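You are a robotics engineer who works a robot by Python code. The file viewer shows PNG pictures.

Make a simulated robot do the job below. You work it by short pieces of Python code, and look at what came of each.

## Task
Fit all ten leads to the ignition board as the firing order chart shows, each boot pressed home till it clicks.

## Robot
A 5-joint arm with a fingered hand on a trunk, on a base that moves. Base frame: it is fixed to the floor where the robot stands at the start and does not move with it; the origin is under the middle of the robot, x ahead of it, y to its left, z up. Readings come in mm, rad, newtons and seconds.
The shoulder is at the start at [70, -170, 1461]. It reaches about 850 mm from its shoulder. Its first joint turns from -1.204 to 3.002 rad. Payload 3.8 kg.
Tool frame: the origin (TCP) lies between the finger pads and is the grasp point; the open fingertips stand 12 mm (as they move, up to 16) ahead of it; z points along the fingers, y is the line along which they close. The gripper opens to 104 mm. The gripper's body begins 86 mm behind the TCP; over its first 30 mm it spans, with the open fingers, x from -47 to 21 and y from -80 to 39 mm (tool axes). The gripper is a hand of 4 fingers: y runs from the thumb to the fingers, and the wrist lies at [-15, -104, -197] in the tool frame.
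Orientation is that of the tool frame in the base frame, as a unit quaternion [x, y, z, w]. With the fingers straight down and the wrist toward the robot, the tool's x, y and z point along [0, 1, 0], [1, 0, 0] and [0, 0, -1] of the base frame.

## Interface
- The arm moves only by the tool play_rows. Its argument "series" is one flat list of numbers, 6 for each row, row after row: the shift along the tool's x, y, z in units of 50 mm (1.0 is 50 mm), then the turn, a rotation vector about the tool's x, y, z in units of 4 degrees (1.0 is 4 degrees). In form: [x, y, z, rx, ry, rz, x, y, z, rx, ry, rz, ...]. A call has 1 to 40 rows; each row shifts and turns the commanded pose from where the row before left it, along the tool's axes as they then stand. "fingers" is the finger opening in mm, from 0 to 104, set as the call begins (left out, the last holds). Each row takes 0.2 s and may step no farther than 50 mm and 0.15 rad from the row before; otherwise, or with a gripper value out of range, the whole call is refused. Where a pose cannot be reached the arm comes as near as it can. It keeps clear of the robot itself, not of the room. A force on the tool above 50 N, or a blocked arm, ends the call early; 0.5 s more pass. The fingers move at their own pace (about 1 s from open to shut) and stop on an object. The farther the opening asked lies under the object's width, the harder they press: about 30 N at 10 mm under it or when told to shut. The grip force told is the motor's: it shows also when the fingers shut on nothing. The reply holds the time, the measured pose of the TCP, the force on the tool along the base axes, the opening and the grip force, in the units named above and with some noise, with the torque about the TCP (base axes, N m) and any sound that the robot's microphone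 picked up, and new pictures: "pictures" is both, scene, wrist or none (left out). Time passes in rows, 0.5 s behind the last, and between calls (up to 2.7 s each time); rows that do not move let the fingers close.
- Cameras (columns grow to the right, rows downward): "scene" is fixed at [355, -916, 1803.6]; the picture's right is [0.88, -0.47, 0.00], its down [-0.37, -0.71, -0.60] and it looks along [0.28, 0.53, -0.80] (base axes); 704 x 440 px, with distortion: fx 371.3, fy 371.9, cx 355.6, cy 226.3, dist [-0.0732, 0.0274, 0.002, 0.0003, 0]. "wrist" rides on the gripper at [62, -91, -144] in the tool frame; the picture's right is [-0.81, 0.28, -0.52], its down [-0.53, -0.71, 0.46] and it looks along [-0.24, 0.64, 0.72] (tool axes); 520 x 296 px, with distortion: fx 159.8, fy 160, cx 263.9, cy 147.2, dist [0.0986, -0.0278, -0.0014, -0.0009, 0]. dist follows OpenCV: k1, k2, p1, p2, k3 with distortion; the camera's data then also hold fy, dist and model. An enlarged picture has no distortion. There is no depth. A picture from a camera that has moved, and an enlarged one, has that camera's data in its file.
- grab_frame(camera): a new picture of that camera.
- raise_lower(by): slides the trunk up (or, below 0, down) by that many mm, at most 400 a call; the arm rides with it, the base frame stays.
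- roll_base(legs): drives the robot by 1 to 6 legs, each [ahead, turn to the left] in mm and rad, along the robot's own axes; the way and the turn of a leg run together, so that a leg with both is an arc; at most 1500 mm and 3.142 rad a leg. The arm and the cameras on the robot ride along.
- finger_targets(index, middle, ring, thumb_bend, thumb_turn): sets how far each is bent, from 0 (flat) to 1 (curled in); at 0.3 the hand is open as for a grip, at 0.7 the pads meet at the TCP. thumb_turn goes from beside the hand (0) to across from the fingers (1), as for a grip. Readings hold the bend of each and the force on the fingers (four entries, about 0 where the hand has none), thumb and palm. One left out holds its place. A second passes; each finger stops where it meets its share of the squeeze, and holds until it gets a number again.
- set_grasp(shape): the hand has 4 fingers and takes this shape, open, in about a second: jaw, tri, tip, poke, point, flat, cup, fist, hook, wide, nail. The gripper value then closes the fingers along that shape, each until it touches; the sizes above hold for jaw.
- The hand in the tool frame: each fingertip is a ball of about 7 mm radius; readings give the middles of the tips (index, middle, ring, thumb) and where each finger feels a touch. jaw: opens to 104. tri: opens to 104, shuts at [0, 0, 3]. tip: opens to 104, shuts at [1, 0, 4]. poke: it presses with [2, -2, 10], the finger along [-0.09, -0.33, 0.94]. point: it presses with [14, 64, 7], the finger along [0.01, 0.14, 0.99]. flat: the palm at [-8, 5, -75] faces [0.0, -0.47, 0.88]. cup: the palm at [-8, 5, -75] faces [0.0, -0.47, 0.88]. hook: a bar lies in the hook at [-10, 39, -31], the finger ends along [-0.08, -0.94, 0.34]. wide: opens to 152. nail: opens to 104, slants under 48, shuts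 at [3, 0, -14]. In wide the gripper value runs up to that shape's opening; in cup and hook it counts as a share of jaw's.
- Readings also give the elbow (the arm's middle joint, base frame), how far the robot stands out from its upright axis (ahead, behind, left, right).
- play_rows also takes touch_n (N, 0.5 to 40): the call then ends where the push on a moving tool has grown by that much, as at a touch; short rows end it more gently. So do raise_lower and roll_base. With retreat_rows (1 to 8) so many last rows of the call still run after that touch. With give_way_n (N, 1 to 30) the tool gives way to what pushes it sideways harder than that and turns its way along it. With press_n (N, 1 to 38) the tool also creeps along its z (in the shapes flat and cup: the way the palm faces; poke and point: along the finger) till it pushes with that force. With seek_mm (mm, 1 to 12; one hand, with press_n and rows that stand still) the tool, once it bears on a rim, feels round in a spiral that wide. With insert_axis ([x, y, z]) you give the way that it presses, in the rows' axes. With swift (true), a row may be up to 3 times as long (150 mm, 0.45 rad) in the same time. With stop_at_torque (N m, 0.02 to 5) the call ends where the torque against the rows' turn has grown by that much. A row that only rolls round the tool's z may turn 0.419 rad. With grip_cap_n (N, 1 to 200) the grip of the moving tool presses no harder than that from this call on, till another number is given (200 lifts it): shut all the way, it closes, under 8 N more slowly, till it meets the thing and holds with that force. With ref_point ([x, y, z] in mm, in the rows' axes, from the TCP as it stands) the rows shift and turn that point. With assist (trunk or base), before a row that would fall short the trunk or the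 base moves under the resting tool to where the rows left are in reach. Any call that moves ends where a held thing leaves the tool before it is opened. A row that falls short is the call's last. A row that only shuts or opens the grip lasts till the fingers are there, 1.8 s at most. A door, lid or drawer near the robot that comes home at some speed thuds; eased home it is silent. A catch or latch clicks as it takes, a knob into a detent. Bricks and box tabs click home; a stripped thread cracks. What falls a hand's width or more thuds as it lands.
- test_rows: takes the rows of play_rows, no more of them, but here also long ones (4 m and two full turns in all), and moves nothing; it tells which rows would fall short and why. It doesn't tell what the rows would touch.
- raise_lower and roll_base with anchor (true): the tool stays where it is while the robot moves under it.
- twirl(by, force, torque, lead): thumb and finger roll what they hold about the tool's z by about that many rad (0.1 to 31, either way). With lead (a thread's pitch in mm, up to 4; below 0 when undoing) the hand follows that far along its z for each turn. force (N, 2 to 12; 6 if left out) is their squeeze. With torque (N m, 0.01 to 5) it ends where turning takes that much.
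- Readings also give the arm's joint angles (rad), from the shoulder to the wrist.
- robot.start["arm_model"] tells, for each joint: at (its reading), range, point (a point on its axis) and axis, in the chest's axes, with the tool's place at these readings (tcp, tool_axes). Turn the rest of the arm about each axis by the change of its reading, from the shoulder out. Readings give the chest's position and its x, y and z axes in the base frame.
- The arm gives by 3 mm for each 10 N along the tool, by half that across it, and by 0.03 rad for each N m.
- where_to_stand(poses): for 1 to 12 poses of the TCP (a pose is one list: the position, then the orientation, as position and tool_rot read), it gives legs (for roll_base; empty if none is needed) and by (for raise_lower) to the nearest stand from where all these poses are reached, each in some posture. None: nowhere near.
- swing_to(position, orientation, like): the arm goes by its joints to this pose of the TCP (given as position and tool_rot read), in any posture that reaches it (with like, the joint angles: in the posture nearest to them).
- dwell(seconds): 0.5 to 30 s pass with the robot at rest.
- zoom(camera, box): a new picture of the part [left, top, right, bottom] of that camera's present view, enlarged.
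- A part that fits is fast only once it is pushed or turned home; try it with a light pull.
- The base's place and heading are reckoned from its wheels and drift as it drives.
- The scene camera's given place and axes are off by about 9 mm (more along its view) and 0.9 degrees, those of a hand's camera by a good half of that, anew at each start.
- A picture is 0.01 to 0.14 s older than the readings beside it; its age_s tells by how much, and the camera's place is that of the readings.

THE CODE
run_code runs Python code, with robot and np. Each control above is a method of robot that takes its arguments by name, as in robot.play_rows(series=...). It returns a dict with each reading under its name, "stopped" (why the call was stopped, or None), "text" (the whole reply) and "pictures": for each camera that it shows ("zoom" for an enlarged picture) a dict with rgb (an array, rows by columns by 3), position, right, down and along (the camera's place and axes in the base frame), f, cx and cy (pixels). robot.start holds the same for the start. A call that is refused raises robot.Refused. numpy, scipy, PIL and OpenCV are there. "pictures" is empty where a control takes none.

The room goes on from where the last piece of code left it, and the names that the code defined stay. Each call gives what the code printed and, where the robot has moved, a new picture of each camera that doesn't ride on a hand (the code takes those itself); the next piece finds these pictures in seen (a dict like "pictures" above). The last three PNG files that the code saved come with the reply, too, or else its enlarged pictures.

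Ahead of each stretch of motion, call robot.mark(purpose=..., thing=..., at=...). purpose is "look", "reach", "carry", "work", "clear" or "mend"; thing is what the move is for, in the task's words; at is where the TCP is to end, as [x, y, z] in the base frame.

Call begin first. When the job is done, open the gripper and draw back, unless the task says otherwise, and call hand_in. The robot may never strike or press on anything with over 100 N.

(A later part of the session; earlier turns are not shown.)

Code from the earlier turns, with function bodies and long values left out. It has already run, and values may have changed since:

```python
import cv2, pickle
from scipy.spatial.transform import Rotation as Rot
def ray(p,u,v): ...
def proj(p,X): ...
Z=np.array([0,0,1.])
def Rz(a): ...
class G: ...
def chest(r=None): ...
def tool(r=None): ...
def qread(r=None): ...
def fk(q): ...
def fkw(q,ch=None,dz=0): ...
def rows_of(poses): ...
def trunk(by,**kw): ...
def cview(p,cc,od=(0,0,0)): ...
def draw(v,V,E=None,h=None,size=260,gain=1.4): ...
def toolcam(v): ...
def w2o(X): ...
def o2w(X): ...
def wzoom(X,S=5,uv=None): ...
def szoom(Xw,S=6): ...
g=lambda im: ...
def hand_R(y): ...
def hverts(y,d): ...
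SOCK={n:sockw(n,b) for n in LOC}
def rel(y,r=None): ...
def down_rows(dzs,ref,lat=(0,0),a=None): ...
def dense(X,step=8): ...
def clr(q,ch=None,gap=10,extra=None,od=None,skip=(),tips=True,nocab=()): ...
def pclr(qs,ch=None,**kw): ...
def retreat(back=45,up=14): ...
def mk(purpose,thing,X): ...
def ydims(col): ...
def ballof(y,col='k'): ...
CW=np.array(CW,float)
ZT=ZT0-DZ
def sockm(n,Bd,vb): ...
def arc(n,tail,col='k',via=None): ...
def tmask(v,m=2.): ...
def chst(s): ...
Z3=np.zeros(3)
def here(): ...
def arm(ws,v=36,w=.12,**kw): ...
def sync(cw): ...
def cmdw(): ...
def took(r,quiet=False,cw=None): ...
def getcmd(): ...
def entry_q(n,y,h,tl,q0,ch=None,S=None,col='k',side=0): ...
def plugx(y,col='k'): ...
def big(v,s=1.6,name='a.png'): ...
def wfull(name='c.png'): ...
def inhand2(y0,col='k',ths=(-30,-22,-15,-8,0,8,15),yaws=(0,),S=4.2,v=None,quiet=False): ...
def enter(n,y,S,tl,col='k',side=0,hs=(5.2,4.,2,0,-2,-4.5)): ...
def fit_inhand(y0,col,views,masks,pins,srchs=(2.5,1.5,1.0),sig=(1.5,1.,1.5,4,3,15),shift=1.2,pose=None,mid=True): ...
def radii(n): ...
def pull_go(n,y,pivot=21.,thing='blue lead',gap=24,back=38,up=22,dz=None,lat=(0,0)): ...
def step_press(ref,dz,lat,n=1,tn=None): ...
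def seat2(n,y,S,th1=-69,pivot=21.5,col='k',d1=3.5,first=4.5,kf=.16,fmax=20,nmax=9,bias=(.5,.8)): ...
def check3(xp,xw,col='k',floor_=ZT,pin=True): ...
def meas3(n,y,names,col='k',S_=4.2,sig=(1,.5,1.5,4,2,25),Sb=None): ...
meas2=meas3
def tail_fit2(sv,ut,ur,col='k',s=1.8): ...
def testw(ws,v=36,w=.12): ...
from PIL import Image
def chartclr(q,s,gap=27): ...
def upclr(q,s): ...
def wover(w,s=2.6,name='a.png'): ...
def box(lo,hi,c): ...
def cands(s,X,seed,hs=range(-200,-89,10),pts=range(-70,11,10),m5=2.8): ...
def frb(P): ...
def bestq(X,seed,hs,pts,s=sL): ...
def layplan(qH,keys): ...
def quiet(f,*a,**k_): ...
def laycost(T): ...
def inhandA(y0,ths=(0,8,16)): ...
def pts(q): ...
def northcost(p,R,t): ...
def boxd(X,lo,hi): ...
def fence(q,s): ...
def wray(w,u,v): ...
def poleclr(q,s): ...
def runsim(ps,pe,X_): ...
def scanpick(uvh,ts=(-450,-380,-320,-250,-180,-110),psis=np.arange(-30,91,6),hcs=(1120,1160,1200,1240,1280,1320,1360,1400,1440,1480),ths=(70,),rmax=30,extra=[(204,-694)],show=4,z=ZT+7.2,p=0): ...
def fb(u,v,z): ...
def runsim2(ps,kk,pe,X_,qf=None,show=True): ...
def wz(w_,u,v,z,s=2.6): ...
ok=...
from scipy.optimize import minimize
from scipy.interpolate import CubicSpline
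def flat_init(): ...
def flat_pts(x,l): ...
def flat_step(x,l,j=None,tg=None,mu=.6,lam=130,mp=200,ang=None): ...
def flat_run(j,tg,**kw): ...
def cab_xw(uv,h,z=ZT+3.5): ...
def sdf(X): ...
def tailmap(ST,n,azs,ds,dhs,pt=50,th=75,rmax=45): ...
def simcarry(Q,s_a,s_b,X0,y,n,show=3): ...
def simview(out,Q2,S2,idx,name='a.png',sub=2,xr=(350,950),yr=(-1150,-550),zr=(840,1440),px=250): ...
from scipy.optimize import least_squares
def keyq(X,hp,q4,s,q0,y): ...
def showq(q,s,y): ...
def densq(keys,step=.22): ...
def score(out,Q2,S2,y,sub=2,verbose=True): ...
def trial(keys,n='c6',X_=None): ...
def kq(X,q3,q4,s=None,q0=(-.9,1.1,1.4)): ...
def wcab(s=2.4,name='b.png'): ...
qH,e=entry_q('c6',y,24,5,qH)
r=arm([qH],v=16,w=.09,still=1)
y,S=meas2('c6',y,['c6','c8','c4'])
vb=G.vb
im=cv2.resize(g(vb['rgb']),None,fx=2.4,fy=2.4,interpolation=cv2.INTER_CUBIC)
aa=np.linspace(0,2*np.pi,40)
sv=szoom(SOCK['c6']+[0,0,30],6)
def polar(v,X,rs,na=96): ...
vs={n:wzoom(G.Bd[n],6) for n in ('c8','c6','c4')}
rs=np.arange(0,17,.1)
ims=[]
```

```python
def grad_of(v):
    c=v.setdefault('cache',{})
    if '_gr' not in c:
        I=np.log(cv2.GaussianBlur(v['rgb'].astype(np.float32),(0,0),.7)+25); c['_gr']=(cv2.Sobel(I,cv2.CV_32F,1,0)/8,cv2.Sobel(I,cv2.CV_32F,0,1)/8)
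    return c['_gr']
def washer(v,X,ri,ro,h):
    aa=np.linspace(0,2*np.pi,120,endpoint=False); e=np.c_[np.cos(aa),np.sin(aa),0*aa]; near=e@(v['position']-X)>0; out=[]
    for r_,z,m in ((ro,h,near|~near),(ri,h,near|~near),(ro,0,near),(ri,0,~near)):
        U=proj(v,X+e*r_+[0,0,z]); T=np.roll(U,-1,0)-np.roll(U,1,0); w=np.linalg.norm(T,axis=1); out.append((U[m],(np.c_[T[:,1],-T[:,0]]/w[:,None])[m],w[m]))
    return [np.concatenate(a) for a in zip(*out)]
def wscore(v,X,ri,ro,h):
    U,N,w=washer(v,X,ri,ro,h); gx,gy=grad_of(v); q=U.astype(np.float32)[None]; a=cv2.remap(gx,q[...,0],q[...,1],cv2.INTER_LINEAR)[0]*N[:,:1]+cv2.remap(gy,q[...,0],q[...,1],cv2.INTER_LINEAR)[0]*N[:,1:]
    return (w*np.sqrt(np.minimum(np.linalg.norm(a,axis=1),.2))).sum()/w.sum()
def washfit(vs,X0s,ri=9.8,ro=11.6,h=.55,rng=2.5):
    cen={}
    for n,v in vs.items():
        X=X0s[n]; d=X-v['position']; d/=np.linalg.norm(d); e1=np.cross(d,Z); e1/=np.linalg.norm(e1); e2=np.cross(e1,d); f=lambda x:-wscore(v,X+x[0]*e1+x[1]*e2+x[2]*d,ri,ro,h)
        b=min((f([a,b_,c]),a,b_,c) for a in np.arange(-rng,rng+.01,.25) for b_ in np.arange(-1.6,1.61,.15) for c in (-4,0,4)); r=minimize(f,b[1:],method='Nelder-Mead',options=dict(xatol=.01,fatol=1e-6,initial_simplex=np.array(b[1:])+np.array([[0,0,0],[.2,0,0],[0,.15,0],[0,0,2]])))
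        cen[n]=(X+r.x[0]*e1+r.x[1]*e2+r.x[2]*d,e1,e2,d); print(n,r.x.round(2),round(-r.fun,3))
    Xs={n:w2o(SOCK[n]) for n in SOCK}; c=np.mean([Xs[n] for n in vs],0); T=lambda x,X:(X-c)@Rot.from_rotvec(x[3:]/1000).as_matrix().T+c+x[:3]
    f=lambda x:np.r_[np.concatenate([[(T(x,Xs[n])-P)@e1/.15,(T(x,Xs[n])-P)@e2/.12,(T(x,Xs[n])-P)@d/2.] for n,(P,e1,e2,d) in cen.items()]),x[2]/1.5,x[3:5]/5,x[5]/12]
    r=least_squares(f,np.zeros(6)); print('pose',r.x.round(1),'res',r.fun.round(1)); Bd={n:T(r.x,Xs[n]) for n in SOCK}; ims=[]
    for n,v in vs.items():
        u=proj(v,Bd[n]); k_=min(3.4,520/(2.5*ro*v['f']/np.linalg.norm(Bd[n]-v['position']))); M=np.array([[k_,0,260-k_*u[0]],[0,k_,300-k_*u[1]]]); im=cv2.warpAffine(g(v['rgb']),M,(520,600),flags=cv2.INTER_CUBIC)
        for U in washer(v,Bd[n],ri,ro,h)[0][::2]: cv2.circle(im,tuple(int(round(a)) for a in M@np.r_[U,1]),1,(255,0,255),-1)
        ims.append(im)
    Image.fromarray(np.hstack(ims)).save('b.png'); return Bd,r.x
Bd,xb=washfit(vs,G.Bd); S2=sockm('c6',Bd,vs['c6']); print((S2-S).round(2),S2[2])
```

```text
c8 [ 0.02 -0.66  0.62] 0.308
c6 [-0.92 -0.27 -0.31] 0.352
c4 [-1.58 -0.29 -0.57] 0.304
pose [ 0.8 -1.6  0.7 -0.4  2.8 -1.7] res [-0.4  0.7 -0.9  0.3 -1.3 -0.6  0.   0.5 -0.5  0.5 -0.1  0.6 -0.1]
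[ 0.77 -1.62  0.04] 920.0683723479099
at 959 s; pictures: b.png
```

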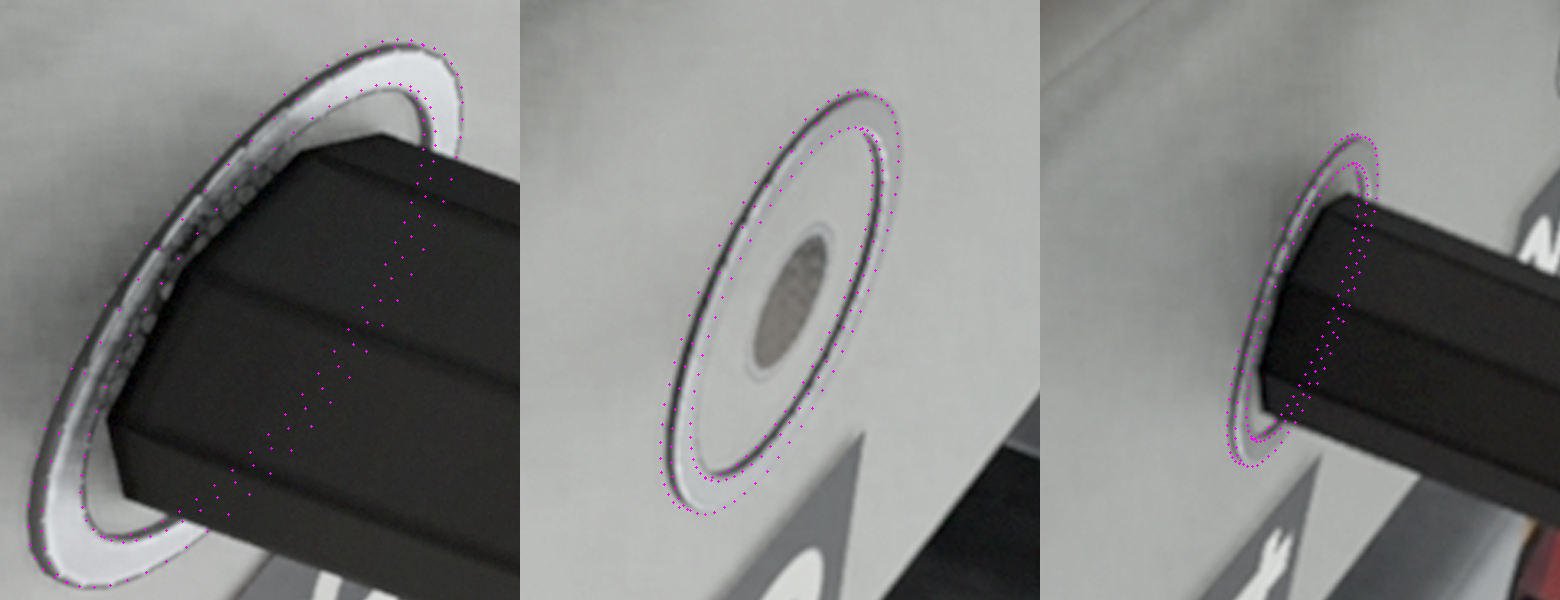

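```python
S=S2; TL=3.; qs=[]; q=G.q
for h in (15,8): q,e=entry_q('c6',y,h,TL,q,S=S); qs.append(q)
print(e,clr(q)); arm(qs,v=12,w=.07,still=1)
def pinview(y,col='k',S_=6):
    p,R=tool(); a=hand_R(y)[:,0]; v=wzoom(p+R@(y[:3]+a*6),S_); yy,sh,nn,res=fit_inhand(y,col,[v],[tmask(v)],[True],sig=(1,.5,1.5,4,2,25),srchs=(2.,1.4,1,.7)); p,R=toolcam(v)
    Image.fromarray(np.asarray(draw(v,hverts(yy,ydims(col))@R.T+p,None,size=900,h=200))).save('a.png'); print(yy.round(1),nn,res); G.v=v; return yy
y=pinview(y,S_=4.6)
vs={n:wzoom(w2o(SOCK[n]),6) for n in ('c8','c6','c4')}; Bd,xb=washfit(vs,Bd); S=sockm('c6',Bd,vs['c6']); pm,Rm=cmdw(); bl,a=ballof(y,'k'); print('ball-S',(pm+Rm@bl-S).round(1),(Rm@a).round(2))
```

```text
108.78407819304056 ((22.6, 'th1', 'boot c8'), (21.2, 'th2', '8'))
t 960.0 stop None pos [ 593.2 -638.4  973.9] F [0.0, 0.2, -0.6] M [0.01, 0.01, -0.01] gap 7.3 grip 26.1 hc 1265.2 psi 48.3 {'touch': [[2.6, 6.6, -8.6], None, None, [3.1, -9.4, -10.0]], 'stops so far': 2}
[ 21.3  -1.4  -2.  -67.1  -1.7 -10.9] [105] 0.29
c8 [ 0.38 -0.98  2.15] 0.314
c6 [ 0.12 -1.13  4.58] 0.373
c4 [ 0.16 -1.16  0.9 ] 0.294
pose [ 0.8 -1.3 -0.5 -0.4  2.7  1.1] res [-0.7 -0.  -0.7  0.9  0.2 -2.1 -0.3 -0.2 -0.4 -0.3 -0.1  0.5  0.1]
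ball-S [-0.2 -1.7  7.5] [-0.01  0.05 -1.  ]
at 961 s; pictures: scene, a.png, b.png
```

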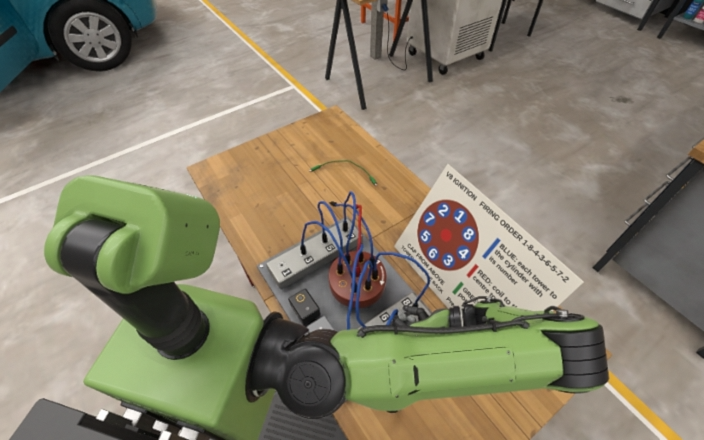

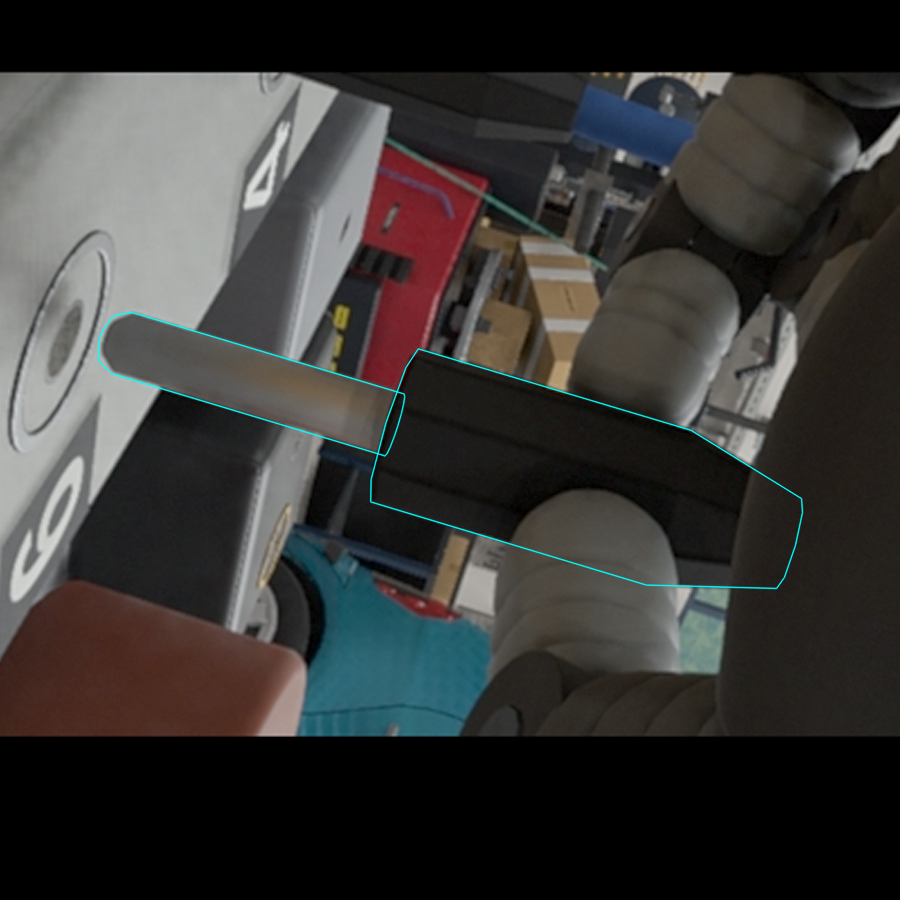

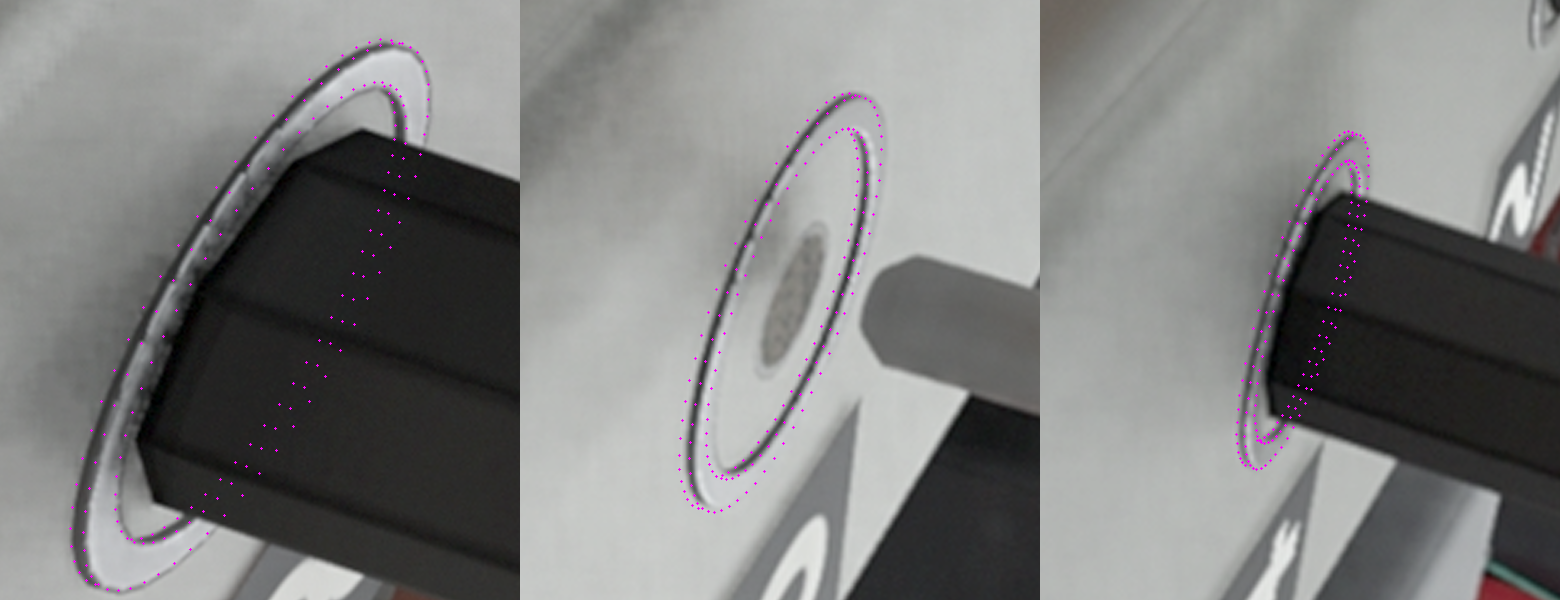

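```python
mk('work','boot of blue lead 6 into cylinder 6',o2w(tool()[0])-[0,0,35])
r=enter('c6',y,S,TL)
```

```text
t 962.4 stop stopped in row 6: the force on the tool changed by as much as was asked; the commanded pose now lies on the row's line, as far along as the tool got pos [ 592.8 -633.4  967.7] F [-0.7, -1.2, -0.1] M [-0.06, -0.04, 0.0] gap 7.3 grip 26.1 hc 1265.2 psi 48.3 {'touch': [[3.4, 6.2, -9.4], None, None, [3.9, -9.0, -9.6]], 'stops so far': 2, 'stopped in row 6': "the force on the tool changed by as much as was asked; the commanded pose now lies on the row's line, as far along as the tool got"}
ball-S [-0.5  0.7  1. ]
at 963 s; pictures: scene, b.png
```

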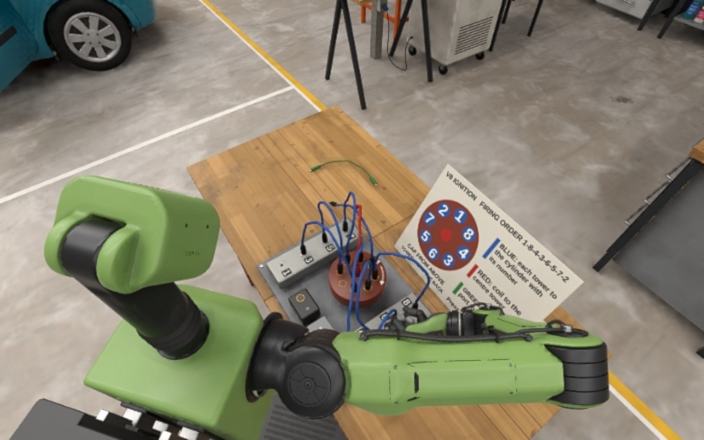

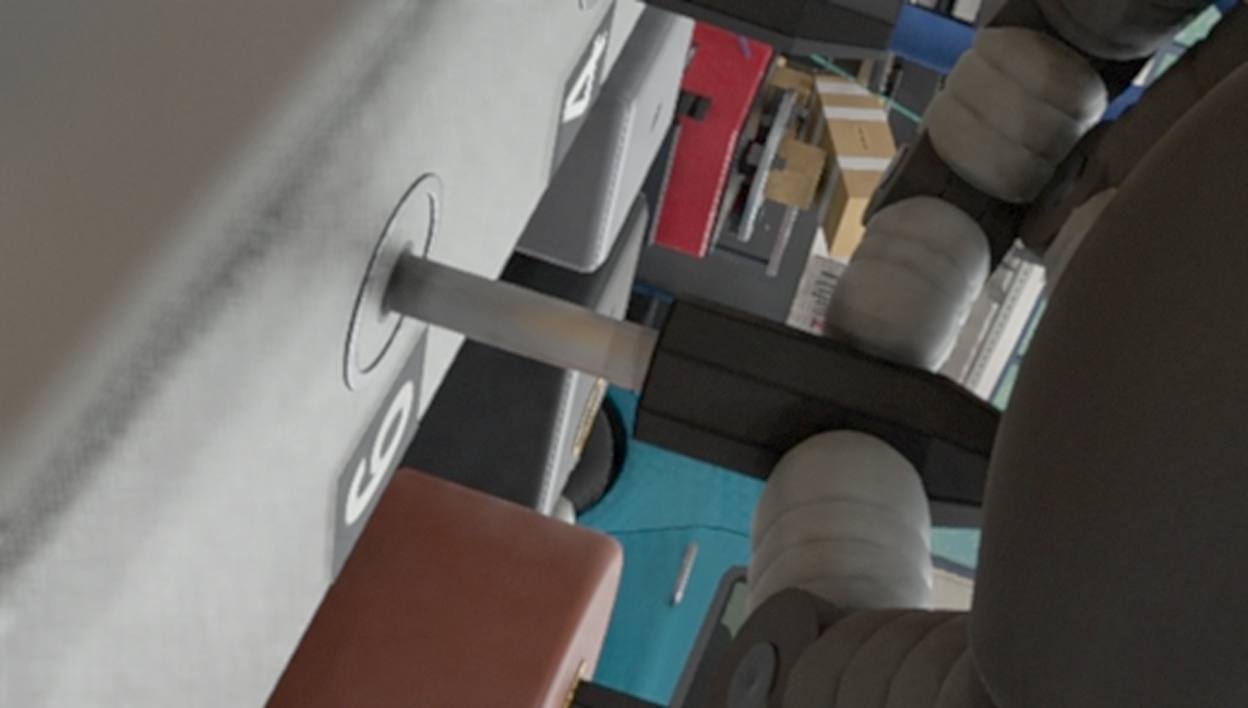

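```python
r=enter('c6',y,S,TL,hs=(-1,-3,-5))
```

```text
t 963.6 stop None pos [ 593.4 -636.   961.7] F [-0.9, 0.4, 1.0] M [0.04, -0.01, -0.02] gap 7.3 grip 25.6 hc 1265.2 psi 48.3 {'touch': [[2.3, 5.8, -8.5], None, None, [3.9, -9.7, -9.1]], 'stops so far': 2}
ball-S [-0. -0. -5.]
at 964 s; pictures: scene, b.png
```

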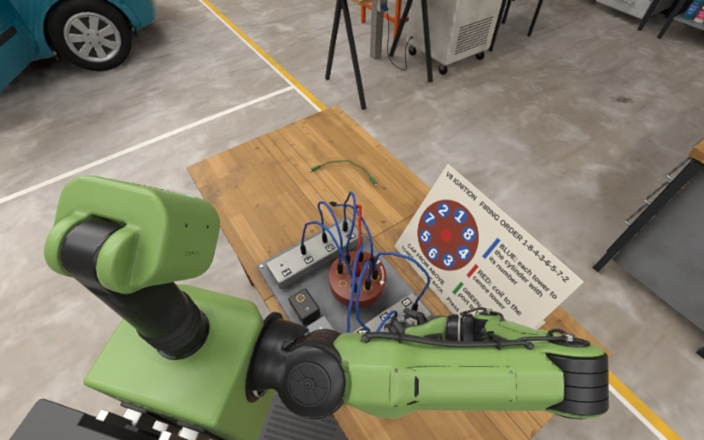

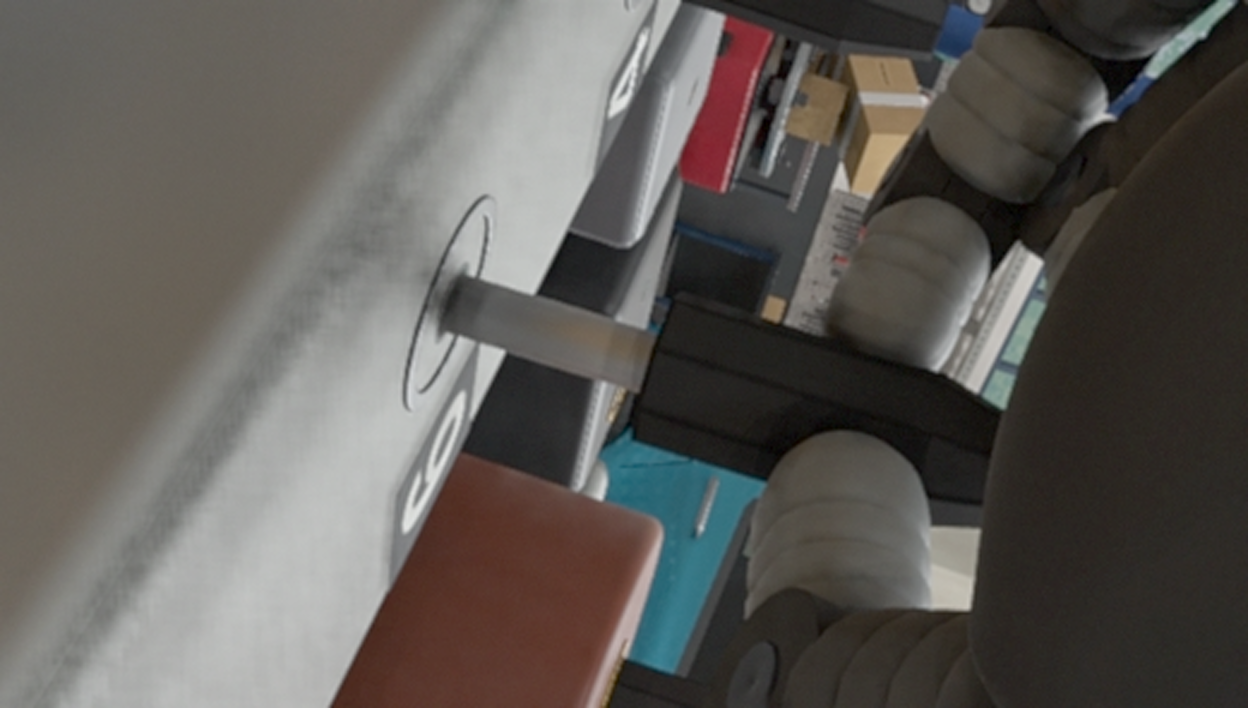

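```python
y2,r=seat2('c6',y,S,th1=-68,pivot=21.2)
```

```text
left 13.8 [-0.56  0.06  3.56] [-0.06, -0.03, -0.03] None 
left 7.8 [-1.88 -1.42 11.13] [-0.14, -0.01, -0.03] None 
left 4.1 [-1.31 -0.93 11.11] [-0.12, 0.0, -0.02] None 
left 0.4 [-2.71 -0.48 10.35] [-0.1, -0.04, -0.03] None 
left -3.6 [-2.75 -0.07 10.29] [-0.11, 0.0, 0.0] snap 
lat [ 1.7 -0.8] [25.9, 0.0, 0.0, 0.1, 23.1, 0.0]
at 969 s; pictures: scene, b.png
```

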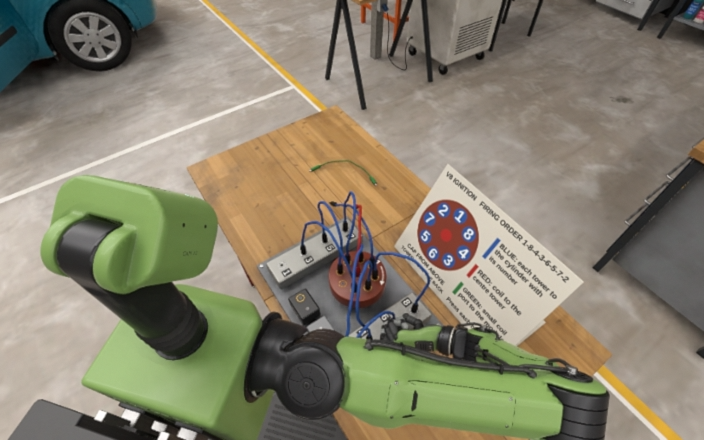

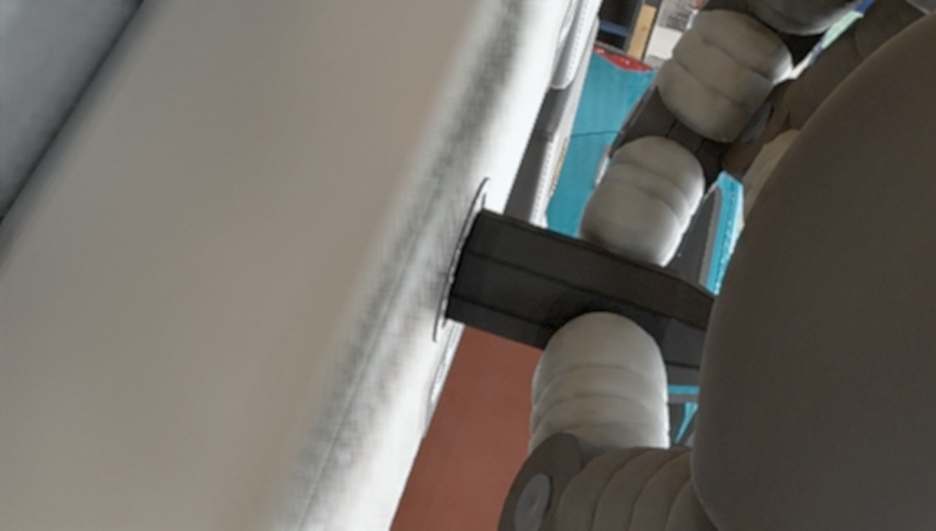

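```python
ref=y2[:3]-21.2*hand_R(y2)[:,0]; r=step_press(ref,2.6,(0,0)); print(r['mean force'])
for b,u in ((38,22),(30,10),(45,5)): ws=retreat(b,u); print(b,u,np.round(ws,2),pclr(ws,gap=22,skip=('boot c6',)))
```

```text
t 970.1 stop None pos [ 595.3 -632.1  937.1] F [1.6, -2.1, 20.9] M [-0.24, 0.04, 0.01] gap 8.4 grip 25.7 hc 1267.5 psi 48.3 {'mean force': [1.54, -1.53, 22.16], 'touch': [[0.9, 7.0, -9.8], None, None, [2.5, -9.2, -11.0]], 'stops so far': 2}
[1.54, -1.53, 22.16]
38 22 [[-0.98  1.61  1.83  1.07 -0.7 ]
 [-0.99  1.6   1.74  1.29 -0.72]] ((16.8, 'th1', 'bankR', 0), (25.8, 'idx2', '4', 0))
30 10 [[-0.99  1.61  1.85  1.02 -0.7 ]
 [-1.    1.6   1.78  1.17 -0.72]] ((12.5, 'th1', 'bankR', 0), (24.6, 'idx2', '4', 0))
45 5 [[-1.    1.6   1.83  1.05 -0.71]
 [-1.04  1.59  1.75  1.21 -0.76]] ((10.0, 'th1', 'bankR', 0), (29.0, 'idx2', '4', 0))
at 970 s; pictures: scene
```

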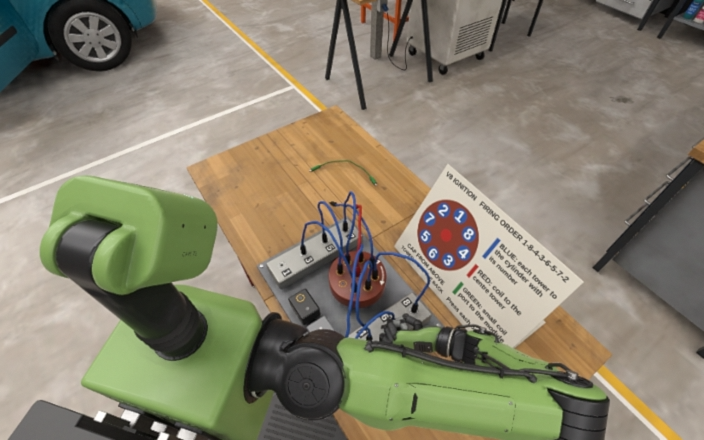

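```python
ok=pull_go('c6',y2,pivot=21.2,dz=(-3.5,-6.8,-9.3),lat=(-2,.8),gap=22,back=36,up=14); print(ok,G.done)
wfull('a.png'); sv=szoom(np.array([560,-780,900]),2.5); big(sv,1.4,'b.png')
```

```text
t 970.4 stop None pos [ 595.3 -632.2  937.1] F [1.2, -2.3, 21.6] M [-0.2, 0.03, 0.0] gap 8.4 grip 26.0 hc 1267.4 psi 48.3 {'touch': [[1.7, 6.9, -8.7], None, None, [1.2, -8.0, -11.2]], 'out of reach, approached as far as the arm can': "row 1 (row 1: the arm can't take that pose from this posture; short by 6.0 mm and 0.035 rad)", 'stops so far': 2}
Traceback (most recent call last):
  File "code661", line 1, in <module>
    ok=pull_go('c6',y2,pivot=21.2,dz=(-3.5,-6.8,-9.3),lat=(-2,.8),gap=22,back=36,up=14); print(ok,G.done)
  File "code340", line 4, in pull_go
    qs=[down_rows([d],ref,lat=np.array(lat)*d/dz[-1])[0] for d in dz]; r=play(qs,still=2,test=False); f=r['mean force'][2]
                                                                                                        ~^^^^^^^^^^^^^^
KeyError: 'mean force'
at 970 s; pictures: scene
```

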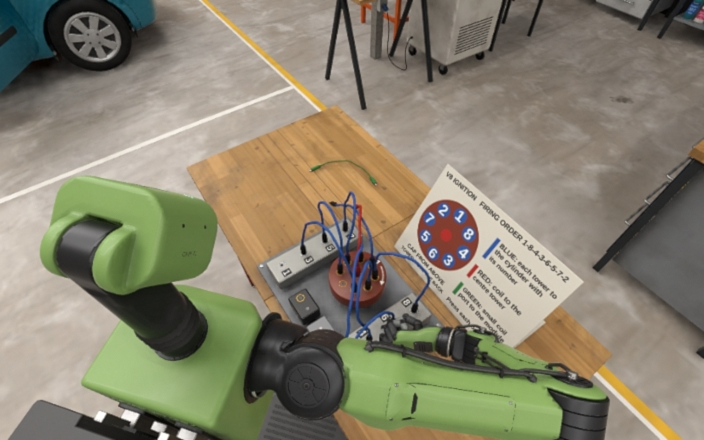

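```python
print(G.last['text']); print(G.q.round(3)); pm,Rm=cmdw(); p,R=tool(); print(pm.round(1),p.round(1),np.degrees(Rot.from_matrix(Rm@R.T).as_rotvec()).round(2))
```

```text
time_s: 970.4
position: [595.3, -632.2, 937.1]
tool_rot: [-0.584, 0.589, 0.405, 0.384]
wrist_force: [1.2, -2.3, 21.6]
moment: [-0.2, 0.03, 0.0]
finger_gap: 8.4
finger_force: 26.0
shape: nail
bend: [0.74, 1.0, 1.0, 0.5, 1.0]
finger forces: [26.4, 0.0, 0.1, 0.1, 26.4, 0.0]
fingertips: [[3.0, 10.5, -12.5], [-9.0, -1.9, -59.5], [-24.8, -4.2, -64.1], [0.5, -13.0, -16.5]]
touch: [[1.7, 6.9, -8.7], -, -, [1.2, -8.0, -11.2]]
joint angles: [-0.969, 1.621, 0.0, 1.906, 0.0, 0.92, -0.675]
elbow: [652.2, -967.2, 1251.5]
out of reach, approached as far as the arm can: row 1 (row 1: the arm can't take that pose from this posture; short by 6.0 mm and 0.035 rad)
joints allow a turn about the tool's z of: [0.0, 0.0]
trunk travel left (down, up): [-718.0, 222.0]
robot x, y, heading: [208.9, -703.9, 0.847]
stands out: [337.0, 272.0, 309.0, 571.0]
chest position: [203.2, -704.6, 1267.4]
chest axes: [[0.6651, 0.7467, 0.0015], [-0.7467, 0.6651, -0.0005], [-0.0014, -0.0008, 1.0]]
stops so far: 2
[-0.97  1.61  1.91  0.91 -0.68]
[ 596.6 -634.2  934. ] [ 595.3 -632.2  937.1] [-0.26 -0.4  -0.77]
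at 970 s; pictures: none, as the robot has not moved
```

```python
sync(getcmd()); print(G.q.round(3),qread().round(3)); pm,Rm=cmdw(); print(pm.round(1),G.cw[0].round(1),np.degrees(Rot.from_matrix(Rm@G.cw[1].T).as_rotvec()).round(2))
dz=(-2,-4.5,-7,-9.3); qs=[down_rows([d],ref,lat=np.array((-2,.8))*d/dz[-1])[0] for d in dz]; print(np.round(qs,3)); rows=rows_of([fk(q) for q in qs]); print(np.round(rows,2).reshape(-1,6)); print(robot.test_rows(series=rows)['text'][:400])
```

```text
[-0.97  1.61  1.91  0.91 -0.68] [-0.97  1.62  1.91  0.92 -0.68]
[ 596.6 -634.2  934. ] [ 597.  -633.   932.4] [-0.27 -0.29 -0.25]
[[-0.97  1.63  1.9   0.92 -0.68]
 [-0.97  1.65  1.9   0.93 -0.68]
 [-0.98  1.66  1.9   0.95 -0.69]
 [-0.98  1.68  1.89  0.96 -0.69]]
[[-0.06  0.02 -0.04 -0.15  0.07 -0.14]
 [-0.05  0.02 -0.02 -0.3   0.01 -0.12]
 [-0.05  0.02 -0.01 -0.29  0.01 -0.12]
 [-0.04  0.01 -0.01 -0.27  0.01 -0.11]]
every row is in reach
fingertips at the last pose, as now bent (base frame): [[584.0, -647.0, 946.0], [601.0, -684.0, 974.0], [603.0, -683.0, 991.0], [608.0, -647.0, 948.0]]
at 970 s; pictures: scene
```

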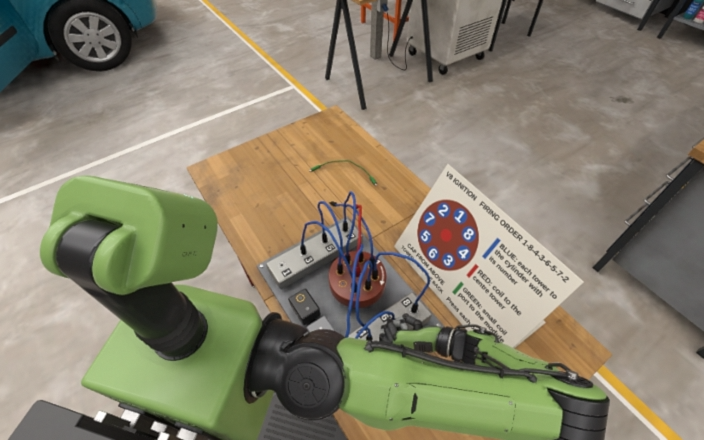

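```python
ok=pull_go('c6',y2,pivot=21.2,dz=(-2,-4.6,-7.2),lat=(-2,.8),gap=22,back=36,up=14); print(ok,G.done)
wfull('a.png'); sv=szoom(np.array([560,-780,900]),2.5); big(sv,1.4,'b.png')
```

```text
t 970.9 stop None pos [ 595.4 -632.   937.2] F [-1.2, -5.0, 16.8] M [-0.17, 0.03, 0.01] gap 8.4 grip 25.6 hc 1264.4 psi 48.3 {'touch': [[1.7, 6.8, -10.3], None, None, [1.9, -8.3, -10.9]], 'out of reach, approached as far as the arm can': "row 2 (row 2: the arm can't take that pose from this posture; short by 5.0 mm and 0.017 rad)", 'stops so far': 2}
Traceback (most recent call last):
  File "code664", line 1, in <module>
    ok=pull_go('c6',y2,pivot=21.2,dz=(-2,-4.6,-7.2),lat=(-2,.8),gap=22,back=36,up=14); print(ok,G.done)
  File "code340", line 4, in pull_go
    qs=[down_rows([d],ref,lat=np.array(lat)*d/dz[-1])[0] for d in dz]; r=play(qs,still=2,test=False); f=r['mean force'][2]
                                                                                                        ~^^^^^^^^^^^^^^
KeyError: 'mean force'
at 971 s; pictures: scene
```

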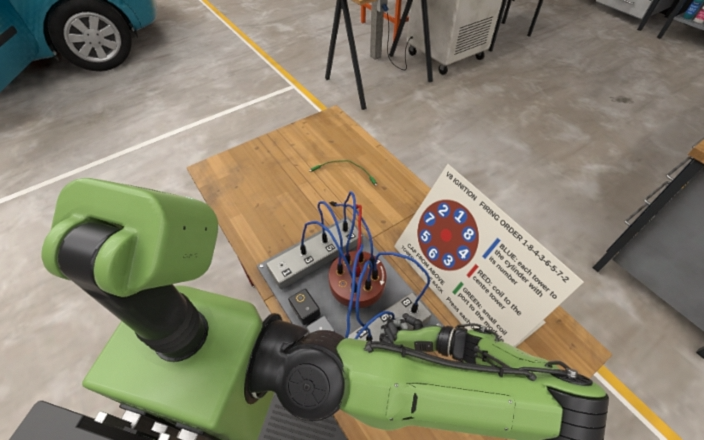

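```python
sync(getcmd()); print(G.cw[0].round(1),tool()[0].round(1))
r=trunk(7.); print(r['wrist_force'],r['finger forces']); print(G.cw[0].round(1),tool()[0].round(1))
p,R=tool(); G.v=wzoom(p+R@(y2[:3]-hand_R(y2)[:,0]*2),4.2); big(G.v,1.8,'b.png')
```

```text
[ 597.2 -631.9  934.3] [ 595.4 -632.   937.2]
t 971.5 stop None pos [ 597.  -632.2  940. ] F [-4.1, 2.3, -12.4] M [0.13, 0.03, -0.01] gap 7.2 grip 26.6 hc 1269.9 psi 48.3 {'touch': [[5.1, 6.8, -8.6], None, None, [4.6, -8.2, -12.1]], 'stops so far': 2}
[-4.1, 2.3, -12.4] [24.3, 0.1, 0.0, 0.0, 20.3, 0.1]
[ 597.5 -632.5  941.4] [ 597.  -632.2  940. ]
at 972 s; pictures: scene, b.png
```

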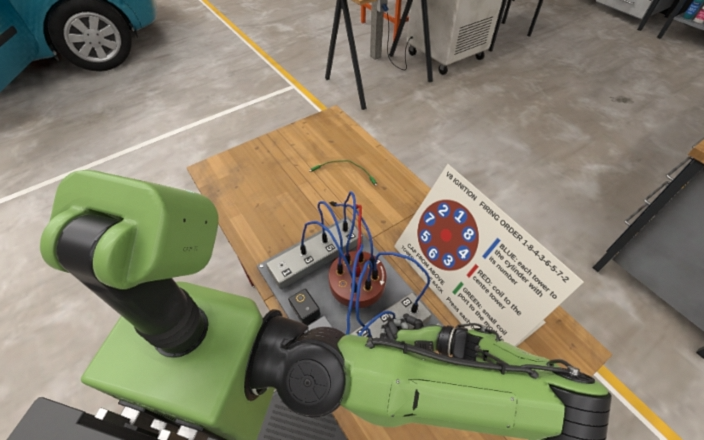

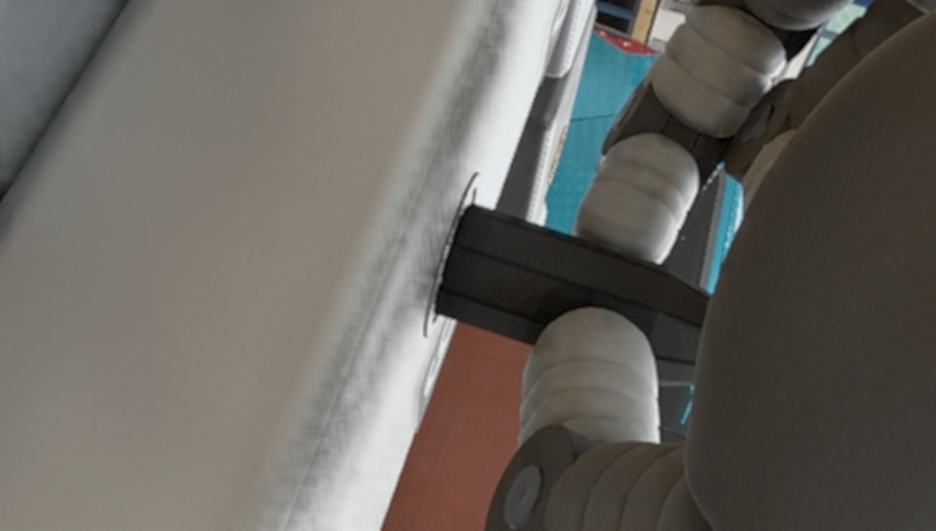

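```python
mk('clear','blue lead 6 in cylinder 6',fkw(retreat(36,14)[-1])[0])
r=took(robot.play_rows(series=[0.]*12,fingers=22)); G.done.append('c6')
ws=retreat(36,14); print(pclr(ws,gap=22,skip=('boot c6',))); r=arm(ws,v=22)
wfull('a.png'); sv=szoom(np.array([560,-780,900]),2.5); big(sv,1.4,'b.png')
```

```text
t 974.2 stop None pos [ 595.6 -632.1  939.5] F [0.7, 0.5, 0.8] M [-0.01, -0.01, 0.02] gap 22.6 grip 0.1 hc 1271.2 psi 48.3 {'mean force': [-0.38, 0.48, -1.98], 'stops so far': 2}
((19.8, 'th1', 'bankR', 0), (24.3, 'idx2', '4', 0))
t 975.5 stop None pos [ 597.1 -668.5  958.3] F [-0.5, -1.2, 0.3] M [-0.03, 0.0, 0.01] gap 22.4 grip 0.0 hc 1271.2 psi 48.3 {'stops so far': 2}
at 975 s; pictures: scene, a.png, b.png
```

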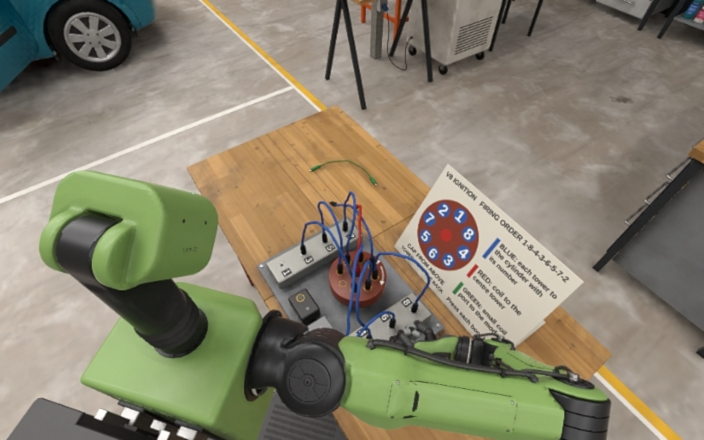

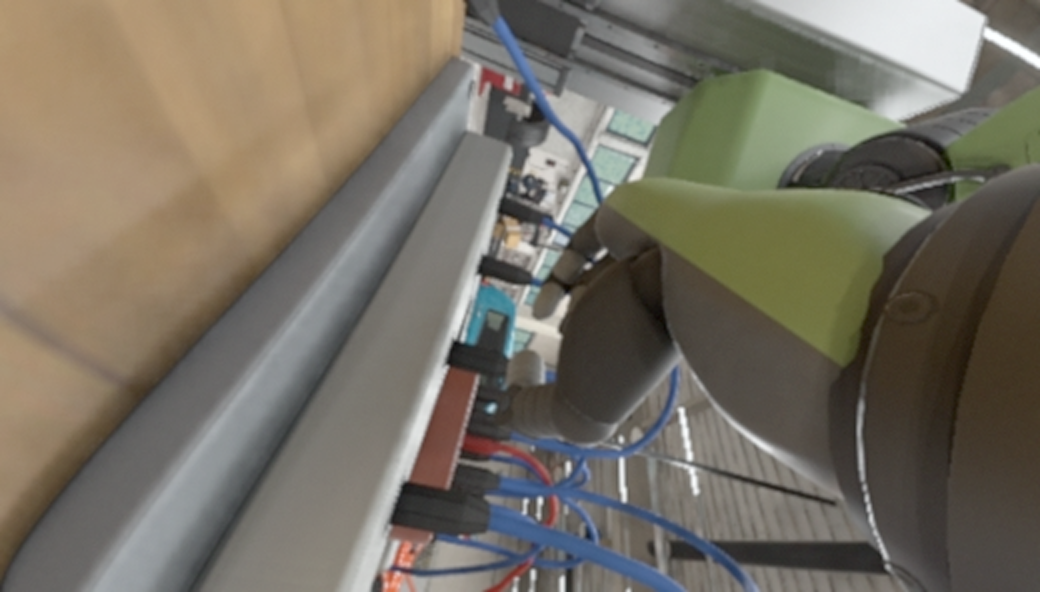

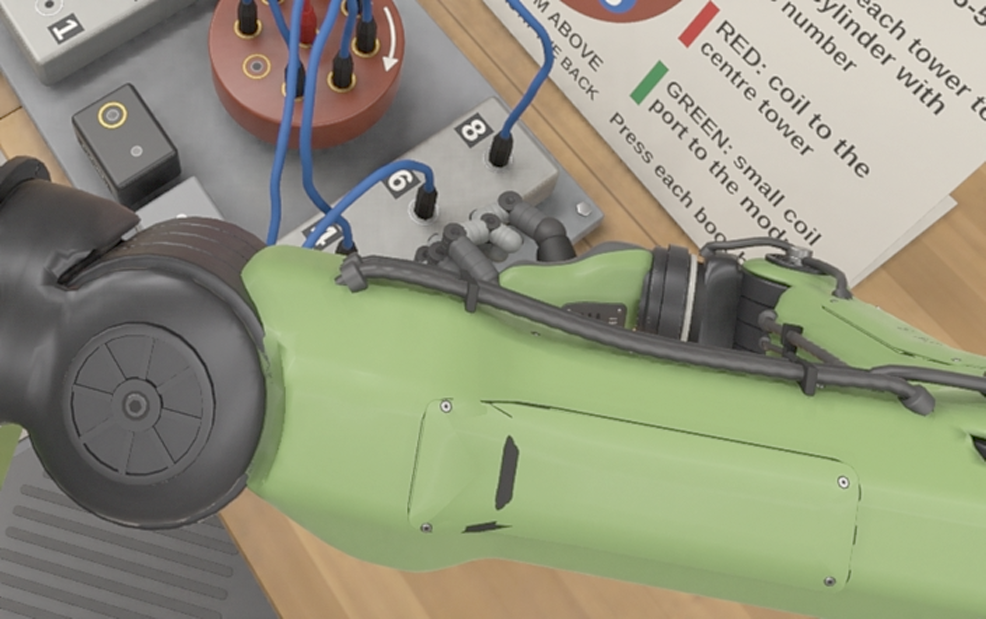

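```python
w_=cview(dict(robot.grab_frame(camera='wrist')['pictures']['wrist']),CW); vz=wzoom(None,3,uv=(260,45)); big(vz,2.2,'a.png')
o,d=wray(w_,497/2,20/2); print([(o2w(o+d*t)).round().tolist() for t in (150,180,210,240,270)])
```

```text
[[553.0, -778.0, 909.0], [524.0, -774.0, 904.0], [494.0, -769.0, 900.0], [465.0, -765.0, 896.0], [436.0, -761.0, 892.0]]
at 975 s; pictures: a.png
```

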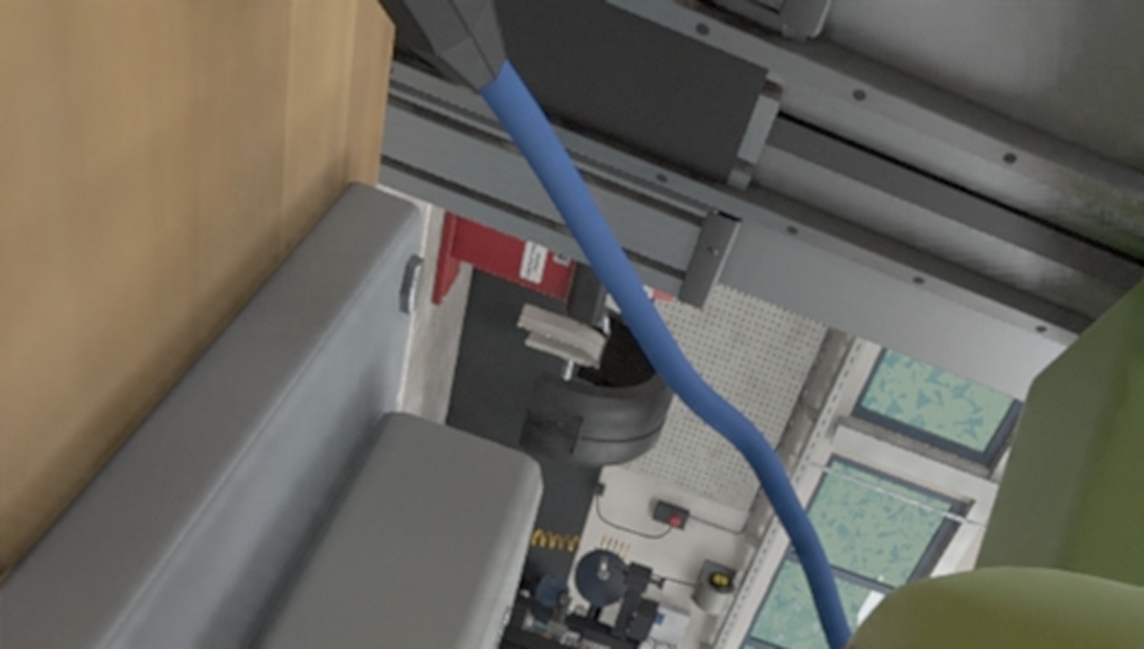

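```python
US=np.array([(428,185),(425,168),(405,163),(380,175),(350,200),(325,225),(305,245)])/1.4
UW=np.array([(497,75),(560,185),(620,285),(680,375),(750,440),(800,530),(838,645)])/2.2
def fit_cable(n,views,tail0,L=365,end=None,X0=None,ws=40.,npt=24,name='b.png'):
    """smooth curve of length L from socket n through pixel samples [(view,uv,is_odo)]"""
    S0=SOCK[n]+[0,0,40]; X=dense(X0,4) if X0 is not None else arc(n,tail0)[:-6]; X=X[np.linspace(0,len(X)-1,npt).round().astype(int)]; l=L/(npt-1); RY=[]
    for v_,U,odo in views:
        for u in U:
            o,d=ray(v_,*u)
            if odo: o,d=o2w(o),Rz(G.od[2]/1000)@d
            RY.append((o,d))
    def f(x):
        X=np.vstack([S0,x.reshape(-1,3)]); D=np.diff(X,axis=0); nn=np.linalg.norm(D,axis=1); T=D/nn[:,None]; Xd=CubicSpline(np.arange(npt),X)(np.linspace(0,npt-1,200)); r=[]
        for o,d in RY: W=Xd-o; W=W-np.outer(W@d,d); r.append(W[np.argmin((W*W).sum(1))])
        out=[(nn-l)*3,(np.diff(np.vstack([Z,T]),axis=0)*ws*.25).ravel(),np.ravel(r)]
        if end is not None: out+=[(X[-1]-end[0])*end[2],(T[-1]-end[1])*end[3]]
        elif views and isinstance(tail0,np.ndarray): o,d=RY[len(views[0][1])] if len(views)>1 else RY[-1]; W=X[-1]-o; out+=[W-d*(W@d),[(X[-1]+T[-1]*67)[2]-ZT-3]]
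        return np.concatenate(out)
    r=least_squares(f,X[1:].ravel(),max_nfev=60); X=np.vstack([S0,r.x.reshape(-1,3)]); print('cost %.1f'%r.cost); return X
for t0_ in (np.r_[470,-800,ZT+20,250,35,0],np.r_[520,-820,ZT+20,270,35,0]):
    X6=fit_cable('c6',[(sv,US,False),(vz,UW,True)],t0_); T_=X6[-1]-X6[-2]; T_/=np.linalg.norm(T_); print(X6[::3].round(),X6[-1].round(),np.degrees(np.arctan2(T_[1],T_[0]))%360,np.degrees(np.arcsin(-T_[2])))
```

```text
cost 51.7
[[ 595. -636.  960.]
 [ 588. -636. 1007.]
 [ 565. -643. 1047.]
 [ 522. -653. 1059.]
 [ 484. -662. 1034.]
 [ 476. -691.  997.]
 [ 481. -724.  963.]
 [ 492. -750.  924.]] [ 503. -770.  903.] 300.6701927442355 36.92825529500137
cost 44.9
[[ 595. -636.  960.]
 [ 588. -636. 1007.]
 [ 562. -643. 1045.]
 [ 518. -653. 1055.]
 [ 479. -665. 1031.]
 [ 466. -692.  995.]
 [ 467. -723.  959.]
 [ 478. -749.  920.]] [ 492. -769.  900.] 307.7451251097239 34.20522899843633
at 975 s; pictures: none, as the robot has not moved
```

```python
G.cab['6']=dense(X6,8); s0=here()
print([clr(G.q,chst(np.r_[s0[:3],hc]),22,od=Z3)[1] for hc in range(1280,1480,30)])
mk('reach','free end of blue lead 6',tool()[0]+[0,0,205]); r=trunk(1477-chest()[0][2])
w_=wcab(2.4,'a.png'); sv=szoom(np.array([520,-760,900]),3); big(sv,1.4,'b.png')
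```

```text
[(34.9, 'idx0', '6'), (33.3, 'idx0', '6'), (28.9, 'idx1', '6'), (30.2, 'idx1', '6'), (45.8, 'idx1', '6'), (55.0, 'th1', '8'), (68.5, 'th1', '8')]
t 978.4 stop None pos [ 597.9 -668.8 1163.6] F [-0.6, 0.0, -0.4] M [0.0, -0.03, -0.02] gap 22.4 grip 0.1 hc 1476.3 psi 48.3 {'stops so far': 2}
at 978 s; pictures: scene, a.png, b.png
```

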